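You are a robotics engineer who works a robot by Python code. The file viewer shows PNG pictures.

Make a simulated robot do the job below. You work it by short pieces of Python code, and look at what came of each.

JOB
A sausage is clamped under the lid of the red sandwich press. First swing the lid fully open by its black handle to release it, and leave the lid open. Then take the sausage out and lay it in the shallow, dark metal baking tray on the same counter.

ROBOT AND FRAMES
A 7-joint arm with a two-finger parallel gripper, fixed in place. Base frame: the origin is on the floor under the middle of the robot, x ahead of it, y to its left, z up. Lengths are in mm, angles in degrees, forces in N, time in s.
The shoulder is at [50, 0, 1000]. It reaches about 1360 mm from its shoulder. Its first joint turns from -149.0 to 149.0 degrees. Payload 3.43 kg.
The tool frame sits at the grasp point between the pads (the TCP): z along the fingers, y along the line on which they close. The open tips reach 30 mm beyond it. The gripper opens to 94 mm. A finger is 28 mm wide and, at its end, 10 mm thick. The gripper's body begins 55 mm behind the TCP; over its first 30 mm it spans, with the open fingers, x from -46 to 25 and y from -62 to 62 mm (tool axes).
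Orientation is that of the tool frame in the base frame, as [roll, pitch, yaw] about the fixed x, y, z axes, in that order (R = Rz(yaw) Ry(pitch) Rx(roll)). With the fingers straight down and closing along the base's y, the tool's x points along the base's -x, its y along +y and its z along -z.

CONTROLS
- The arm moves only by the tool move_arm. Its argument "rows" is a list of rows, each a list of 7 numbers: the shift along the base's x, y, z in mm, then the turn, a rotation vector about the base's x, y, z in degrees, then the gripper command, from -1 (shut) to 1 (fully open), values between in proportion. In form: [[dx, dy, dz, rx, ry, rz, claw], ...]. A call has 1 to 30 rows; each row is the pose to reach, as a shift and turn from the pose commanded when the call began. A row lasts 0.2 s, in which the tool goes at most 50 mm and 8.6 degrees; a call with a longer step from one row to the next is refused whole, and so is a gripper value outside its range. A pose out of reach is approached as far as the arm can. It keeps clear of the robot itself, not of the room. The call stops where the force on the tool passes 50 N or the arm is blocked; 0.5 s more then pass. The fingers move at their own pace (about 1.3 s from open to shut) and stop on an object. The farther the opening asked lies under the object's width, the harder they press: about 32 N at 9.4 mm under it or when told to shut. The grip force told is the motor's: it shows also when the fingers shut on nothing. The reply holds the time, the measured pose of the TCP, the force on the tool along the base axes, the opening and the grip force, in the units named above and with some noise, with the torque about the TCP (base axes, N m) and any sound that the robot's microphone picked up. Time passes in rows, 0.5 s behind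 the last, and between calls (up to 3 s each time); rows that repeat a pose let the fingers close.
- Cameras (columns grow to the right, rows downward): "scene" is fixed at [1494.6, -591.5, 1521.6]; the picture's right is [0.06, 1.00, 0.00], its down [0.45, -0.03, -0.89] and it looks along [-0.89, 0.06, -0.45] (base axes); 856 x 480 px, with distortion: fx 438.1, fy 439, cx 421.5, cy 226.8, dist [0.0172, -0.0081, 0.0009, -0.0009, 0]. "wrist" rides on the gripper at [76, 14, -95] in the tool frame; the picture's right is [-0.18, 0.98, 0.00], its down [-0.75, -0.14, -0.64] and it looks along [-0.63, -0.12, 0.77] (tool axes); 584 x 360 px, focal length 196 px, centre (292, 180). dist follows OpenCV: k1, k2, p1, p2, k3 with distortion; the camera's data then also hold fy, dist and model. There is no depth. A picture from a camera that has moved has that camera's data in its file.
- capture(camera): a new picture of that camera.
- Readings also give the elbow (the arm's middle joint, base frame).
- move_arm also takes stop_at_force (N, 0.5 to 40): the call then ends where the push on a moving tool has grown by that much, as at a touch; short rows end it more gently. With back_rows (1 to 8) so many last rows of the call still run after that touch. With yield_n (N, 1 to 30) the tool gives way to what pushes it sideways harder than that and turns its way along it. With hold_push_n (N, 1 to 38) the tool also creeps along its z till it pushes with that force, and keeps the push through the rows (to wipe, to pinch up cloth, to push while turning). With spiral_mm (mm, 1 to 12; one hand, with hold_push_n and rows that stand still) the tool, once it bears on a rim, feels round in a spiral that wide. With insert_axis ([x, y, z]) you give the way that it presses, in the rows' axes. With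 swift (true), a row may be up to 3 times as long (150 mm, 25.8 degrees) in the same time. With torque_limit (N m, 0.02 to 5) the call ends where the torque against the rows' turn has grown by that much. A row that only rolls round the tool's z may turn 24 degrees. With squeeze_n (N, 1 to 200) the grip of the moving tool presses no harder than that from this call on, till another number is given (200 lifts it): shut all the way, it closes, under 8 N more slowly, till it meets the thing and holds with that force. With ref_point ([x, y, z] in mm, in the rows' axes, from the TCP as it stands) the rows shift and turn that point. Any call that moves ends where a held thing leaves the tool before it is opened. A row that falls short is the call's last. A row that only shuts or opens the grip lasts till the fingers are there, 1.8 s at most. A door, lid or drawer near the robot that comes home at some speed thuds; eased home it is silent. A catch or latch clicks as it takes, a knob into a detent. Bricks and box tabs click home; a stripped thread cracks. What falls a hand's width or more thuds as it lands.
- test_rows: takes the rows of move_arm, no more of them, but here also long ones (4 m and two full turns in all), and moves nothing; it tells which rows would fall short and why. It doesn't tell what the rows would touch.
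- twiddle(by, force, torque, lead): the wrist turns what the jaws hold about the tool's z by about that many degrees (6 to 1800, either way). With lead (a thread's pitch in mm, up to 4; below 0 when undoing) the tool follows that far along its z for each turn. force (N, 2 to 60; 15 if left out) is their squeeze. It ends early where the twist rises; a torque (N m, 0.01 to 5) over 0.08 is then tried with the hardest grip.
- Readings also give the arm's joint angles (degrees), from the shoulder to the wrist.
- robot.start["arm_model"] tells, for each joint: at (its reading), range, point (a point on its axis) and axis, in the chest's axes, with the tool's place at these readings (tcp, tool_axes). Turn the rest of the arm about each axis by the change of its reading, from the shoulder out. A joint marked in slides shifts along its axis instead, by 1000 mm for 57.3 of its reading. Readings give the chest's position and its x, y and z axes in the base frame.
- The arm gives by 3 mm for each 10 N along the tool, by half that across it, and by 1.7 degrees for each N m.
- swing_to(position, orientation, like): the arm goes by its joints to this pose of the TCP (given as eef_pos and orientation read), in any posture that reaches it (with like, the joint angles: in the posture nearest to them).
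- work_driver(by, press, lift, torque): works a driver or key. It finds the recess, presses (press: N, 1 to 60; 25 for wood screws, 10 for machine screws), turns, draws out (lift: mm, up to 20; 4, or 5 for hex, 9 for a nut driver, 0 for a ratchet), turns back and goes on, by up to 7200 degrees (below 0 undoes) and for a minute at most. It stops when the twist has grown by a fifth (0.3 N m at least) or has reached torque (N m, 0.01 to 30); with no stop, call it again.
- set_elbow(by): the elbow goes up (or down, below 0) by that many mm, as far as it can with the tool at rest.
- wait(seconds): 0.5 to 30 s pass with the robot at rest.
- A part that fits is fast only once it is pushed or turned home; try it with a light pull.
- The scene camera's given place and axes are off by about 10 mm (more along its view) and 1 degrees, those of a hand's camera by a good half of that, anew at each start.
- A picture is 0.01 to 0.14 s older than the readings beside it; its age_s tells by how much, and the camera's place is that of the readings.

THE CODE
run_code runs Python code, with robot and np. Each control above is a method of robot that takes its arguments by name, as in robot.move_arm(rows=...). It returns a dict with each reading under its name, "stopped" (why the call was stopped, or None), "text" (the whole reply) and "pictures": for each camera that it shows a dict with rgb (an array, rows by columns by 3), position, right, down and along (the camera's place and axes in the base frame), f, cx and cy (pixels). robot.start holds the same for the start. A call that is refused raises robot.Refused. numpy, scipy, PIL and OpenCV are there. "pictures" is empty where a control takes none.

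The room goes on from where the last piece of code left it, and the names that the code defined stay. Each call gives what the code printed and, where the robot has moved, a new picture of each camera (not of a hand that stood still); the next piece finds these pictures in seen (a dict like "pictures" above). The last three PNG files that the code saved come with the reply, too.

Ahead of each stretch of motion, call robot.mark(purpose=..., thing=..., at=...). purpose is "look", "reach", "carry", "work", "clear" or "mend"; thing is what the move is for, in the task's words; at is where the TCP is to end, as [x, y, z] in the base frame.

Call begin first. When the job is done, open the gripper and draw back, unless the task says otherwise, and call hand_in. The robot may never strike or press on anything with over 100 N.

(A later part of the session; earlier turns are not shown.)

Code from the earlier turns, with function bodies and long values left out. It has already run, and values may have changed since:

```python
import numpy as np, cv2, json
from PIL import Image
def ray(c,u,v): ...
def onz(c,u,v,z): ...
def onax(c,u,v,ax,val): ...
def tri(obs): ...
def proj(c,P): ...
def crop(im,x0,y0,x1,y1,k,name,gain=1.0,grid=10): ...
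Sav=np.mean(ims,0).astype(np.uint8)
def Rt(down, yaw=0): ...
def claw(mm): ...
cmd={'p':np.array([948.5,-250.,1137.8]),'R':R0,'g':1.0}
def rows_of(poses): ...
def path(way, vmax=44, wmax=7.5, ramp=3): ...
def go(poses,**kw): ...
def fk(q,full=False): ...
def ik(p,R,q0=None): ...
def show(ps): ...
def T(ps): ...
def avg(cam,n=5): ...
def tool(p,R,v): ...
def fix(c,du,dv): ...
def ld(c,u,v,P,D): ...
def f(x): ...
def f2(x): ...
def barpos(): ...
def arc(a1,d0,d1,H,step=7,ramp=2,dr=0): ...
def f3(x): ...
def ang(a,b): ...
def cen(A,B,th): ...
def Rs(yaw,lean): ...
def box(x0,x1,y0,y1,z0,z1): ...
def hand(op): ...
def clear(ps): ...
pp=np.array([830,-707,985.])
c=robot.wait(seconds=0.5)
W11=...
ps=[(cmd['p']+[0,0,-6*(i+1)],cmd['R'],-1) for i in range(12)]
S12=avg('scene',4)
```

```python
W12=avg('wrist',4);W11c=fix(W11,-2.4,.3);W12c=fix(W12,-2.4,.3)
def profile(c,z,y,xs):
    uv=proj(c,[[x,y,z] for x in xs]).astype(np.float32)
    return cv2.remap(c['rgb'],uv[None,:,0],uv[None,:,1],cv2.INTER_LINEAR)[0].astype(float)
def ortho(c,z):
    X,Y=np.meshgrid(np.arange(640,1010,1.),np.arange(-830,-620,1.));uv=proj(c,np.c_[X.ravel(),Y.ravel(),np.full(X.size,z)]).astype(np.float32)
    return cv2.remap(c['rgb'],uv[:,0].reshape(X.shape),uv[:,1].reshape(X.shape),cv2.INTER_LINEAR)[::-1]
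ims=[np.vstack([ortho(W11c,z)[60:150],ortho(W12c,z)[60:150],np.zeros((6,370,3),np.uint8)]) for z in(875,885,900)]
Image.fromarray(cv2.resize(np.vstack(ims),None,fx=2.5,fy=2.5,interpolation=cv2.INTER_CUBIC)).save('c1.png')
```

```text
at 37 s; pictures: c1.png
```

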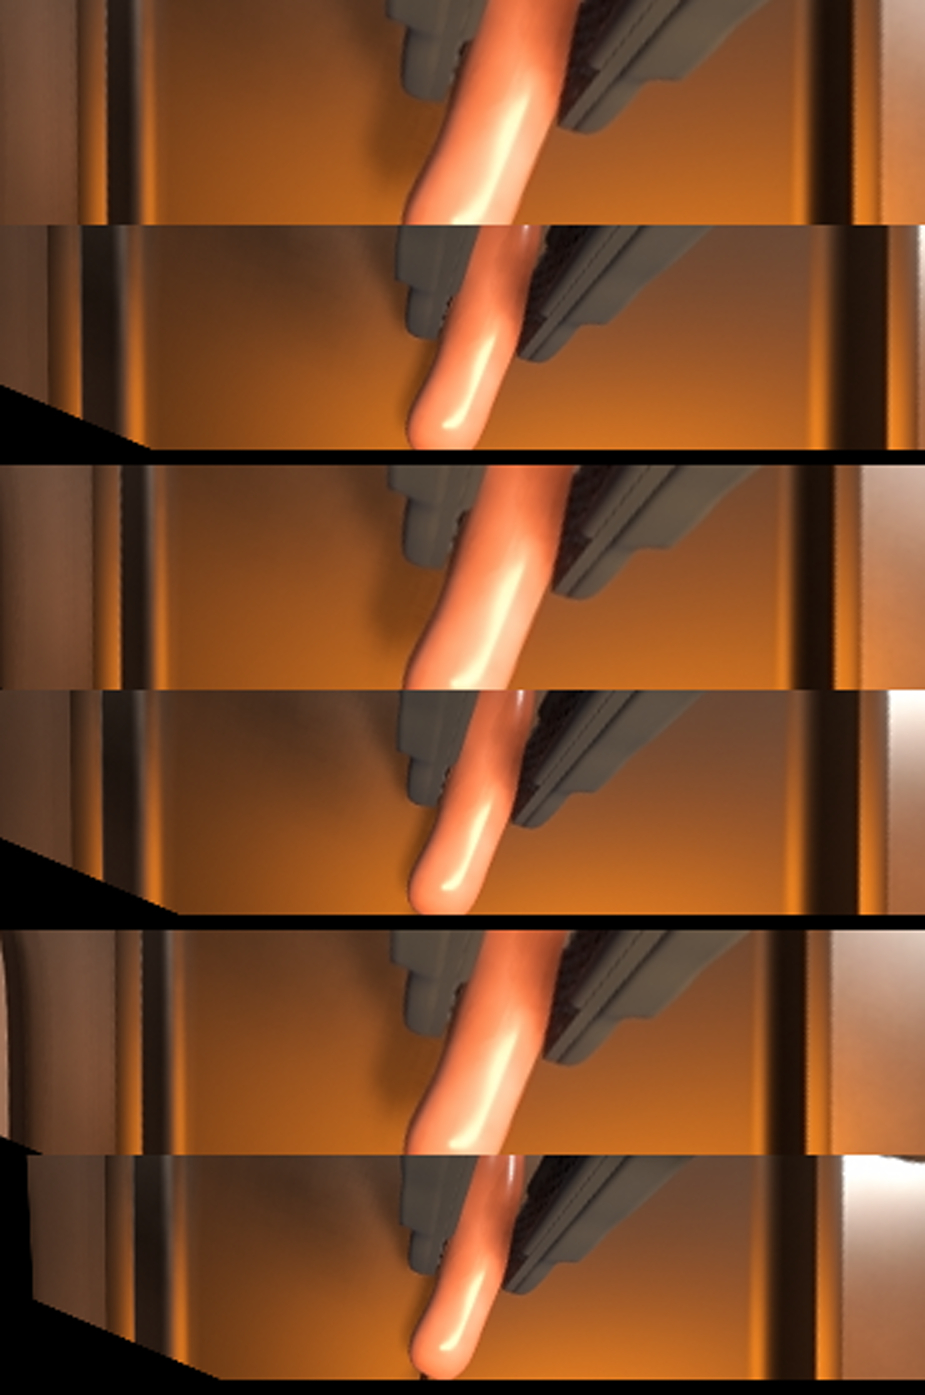

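```python
pr=cmd['p'].copy();Rr=cmd['R'];zr=Rr.apply([0,0,1]);end=np.array([845,-560,1110.])
rel=[(pr,Rr,claw(54))]
sv=dict(cmd);cmd['g']=claw(54)
ps=path([(pr+[2,12,55],Rr,claw(64)),(end,Rs(74,21),1.0)],vmax=38,ramp=3)
cmd.update(sv)
t=T(rel+ps);print(t)
if t.startswith('every'):
    robot.mark(purpose='clear',thing='sausage',at=end.round().tolist())
    r=go(rel)
    if r['opening']>40:
        r=go(ps)
    S13=avg('scene',5)
    crop(S13['rgb'],200,90,460,440,4,'c1.png',1.4,20)
    d=np.abs(S13['rgb'].astype(float)-Sav.astype(float)).mean(2);Image.fromarray(np.clip(d*4,0,255).astype(np.uint8)).save('c2.png')
```

```text
every row is in reach
t: 37.9
eef_pos: [830.1, -707.4, 921.1]
orientation: [-179.5, -20.9, -102.1]
ft_force: [0.7, 0.5, -0.6]
mean force: [-0.08, -0.19, 0.12]
ft_torque: [-0.01, -0.01, 0.0]
opening: 53.8
gripper_force: 0.1
joint angles: [38.8, 96.0, 14.9, 15.1, -18.5, -86.2, -117.1]
elbow: [765.7, -578.8, 1096.1]
joints allow a turn about the tool's z of: [290.0, -50.0]
chest position: [-0.8, 0.3, 999.7]
chest axes: [[1.0, 0.0, 0.0], [0.0, 1.0, 0.0], [0.0, 0.0, 1.0]]
t: 40.3
eef_pos: [847.1, -560.3, 1110.1]
orientation: [179.8, -21.3, -105.8]
ft_force: [0.7, -0.7, -0.1]
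ft_torque: [-0.02, -0.04, 0.0]
opening: 92.8
gripper_force: 0.1
joint angles: [31.0, 107.3, 14.2, 14.3, -21.0, -100.9, -110.2]
elbow: [786.1, -443.2, 1263.8]
joints allow a turn about the tool's z of: [280.0, -60.0]
chest position: [-0.8, 0.3, 999.7]
chest axes: [[1.0, 0.0, 0.0], [0.0, 1.0, 0.0], [0.0, 0.0, 1.0]]
at 40 s; pictures: scene, wrist, c1.png, c2.png
```

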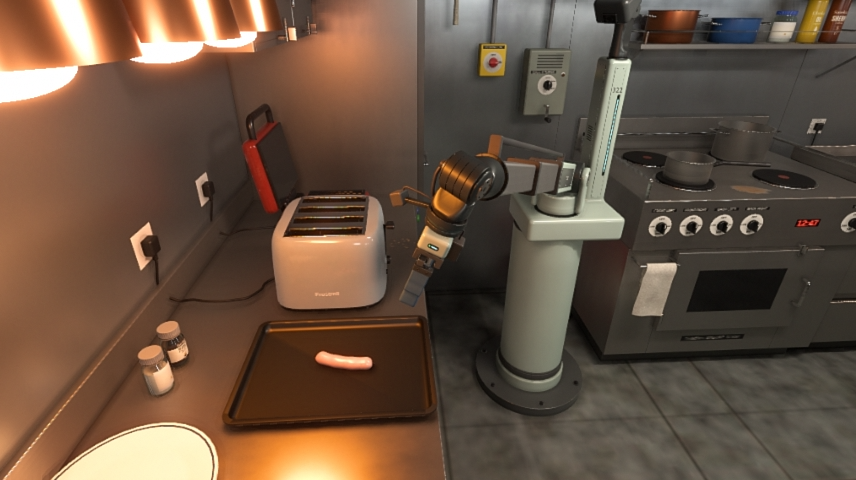

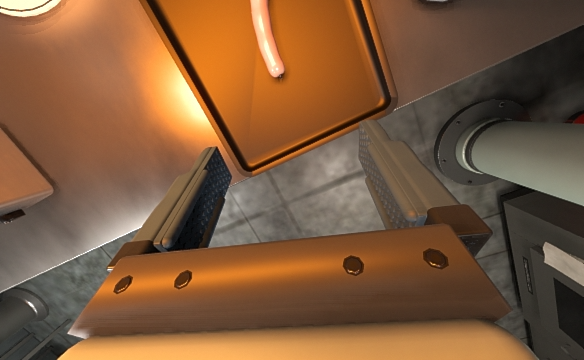

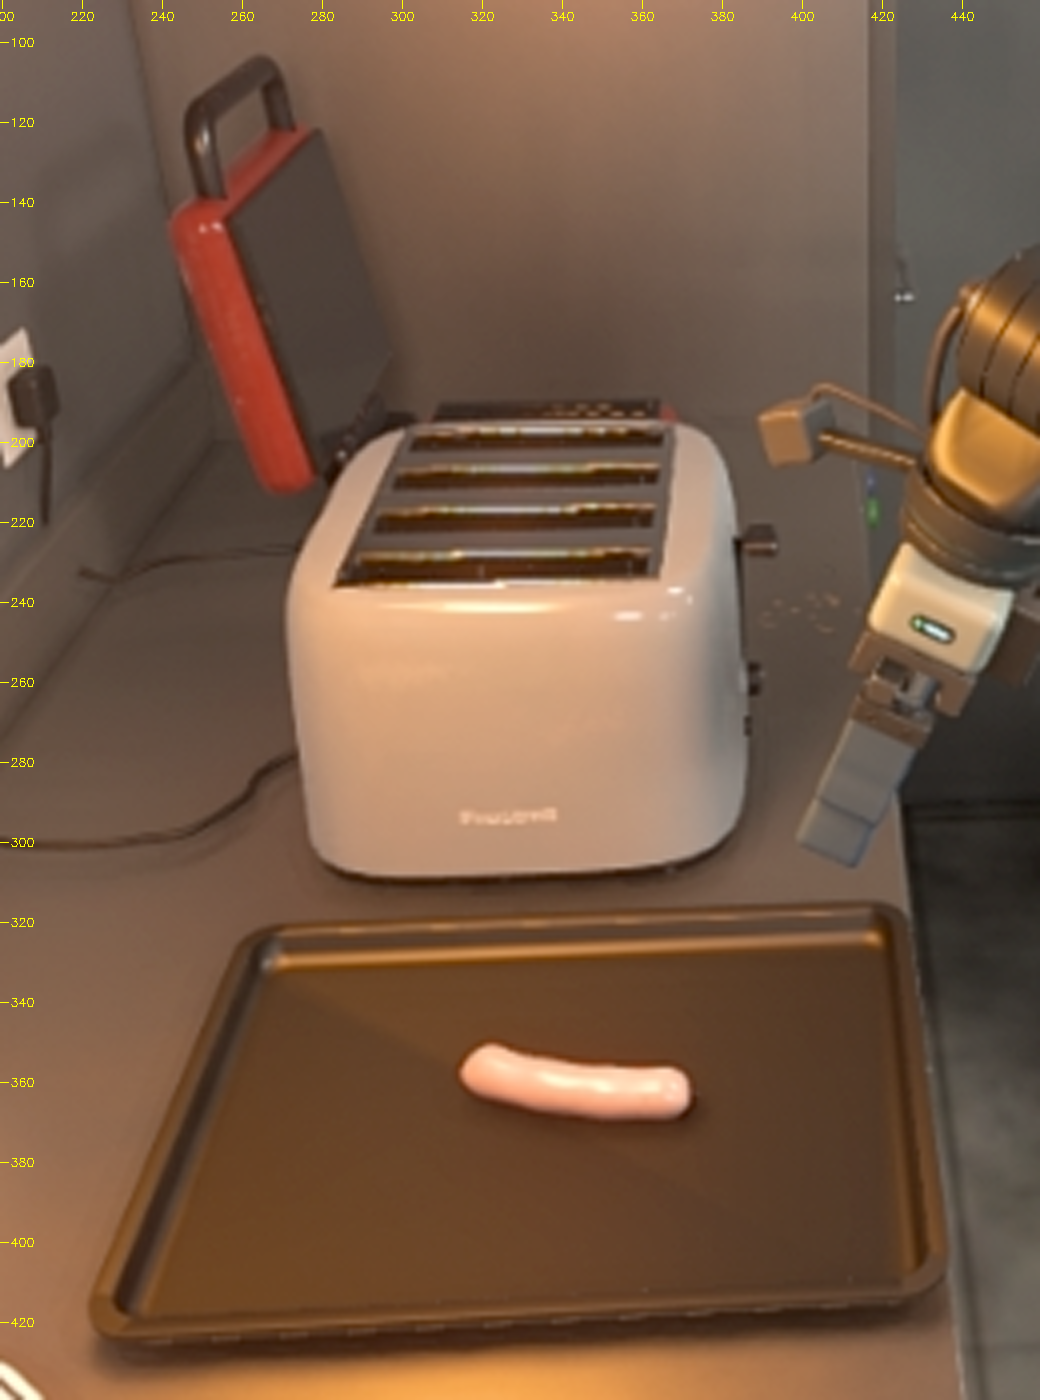

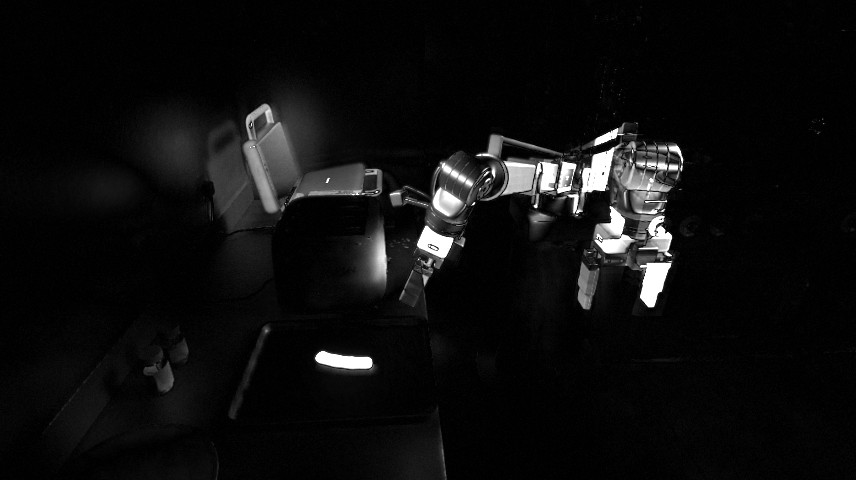

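Request:
hand_in()

```text
Handed in.
```

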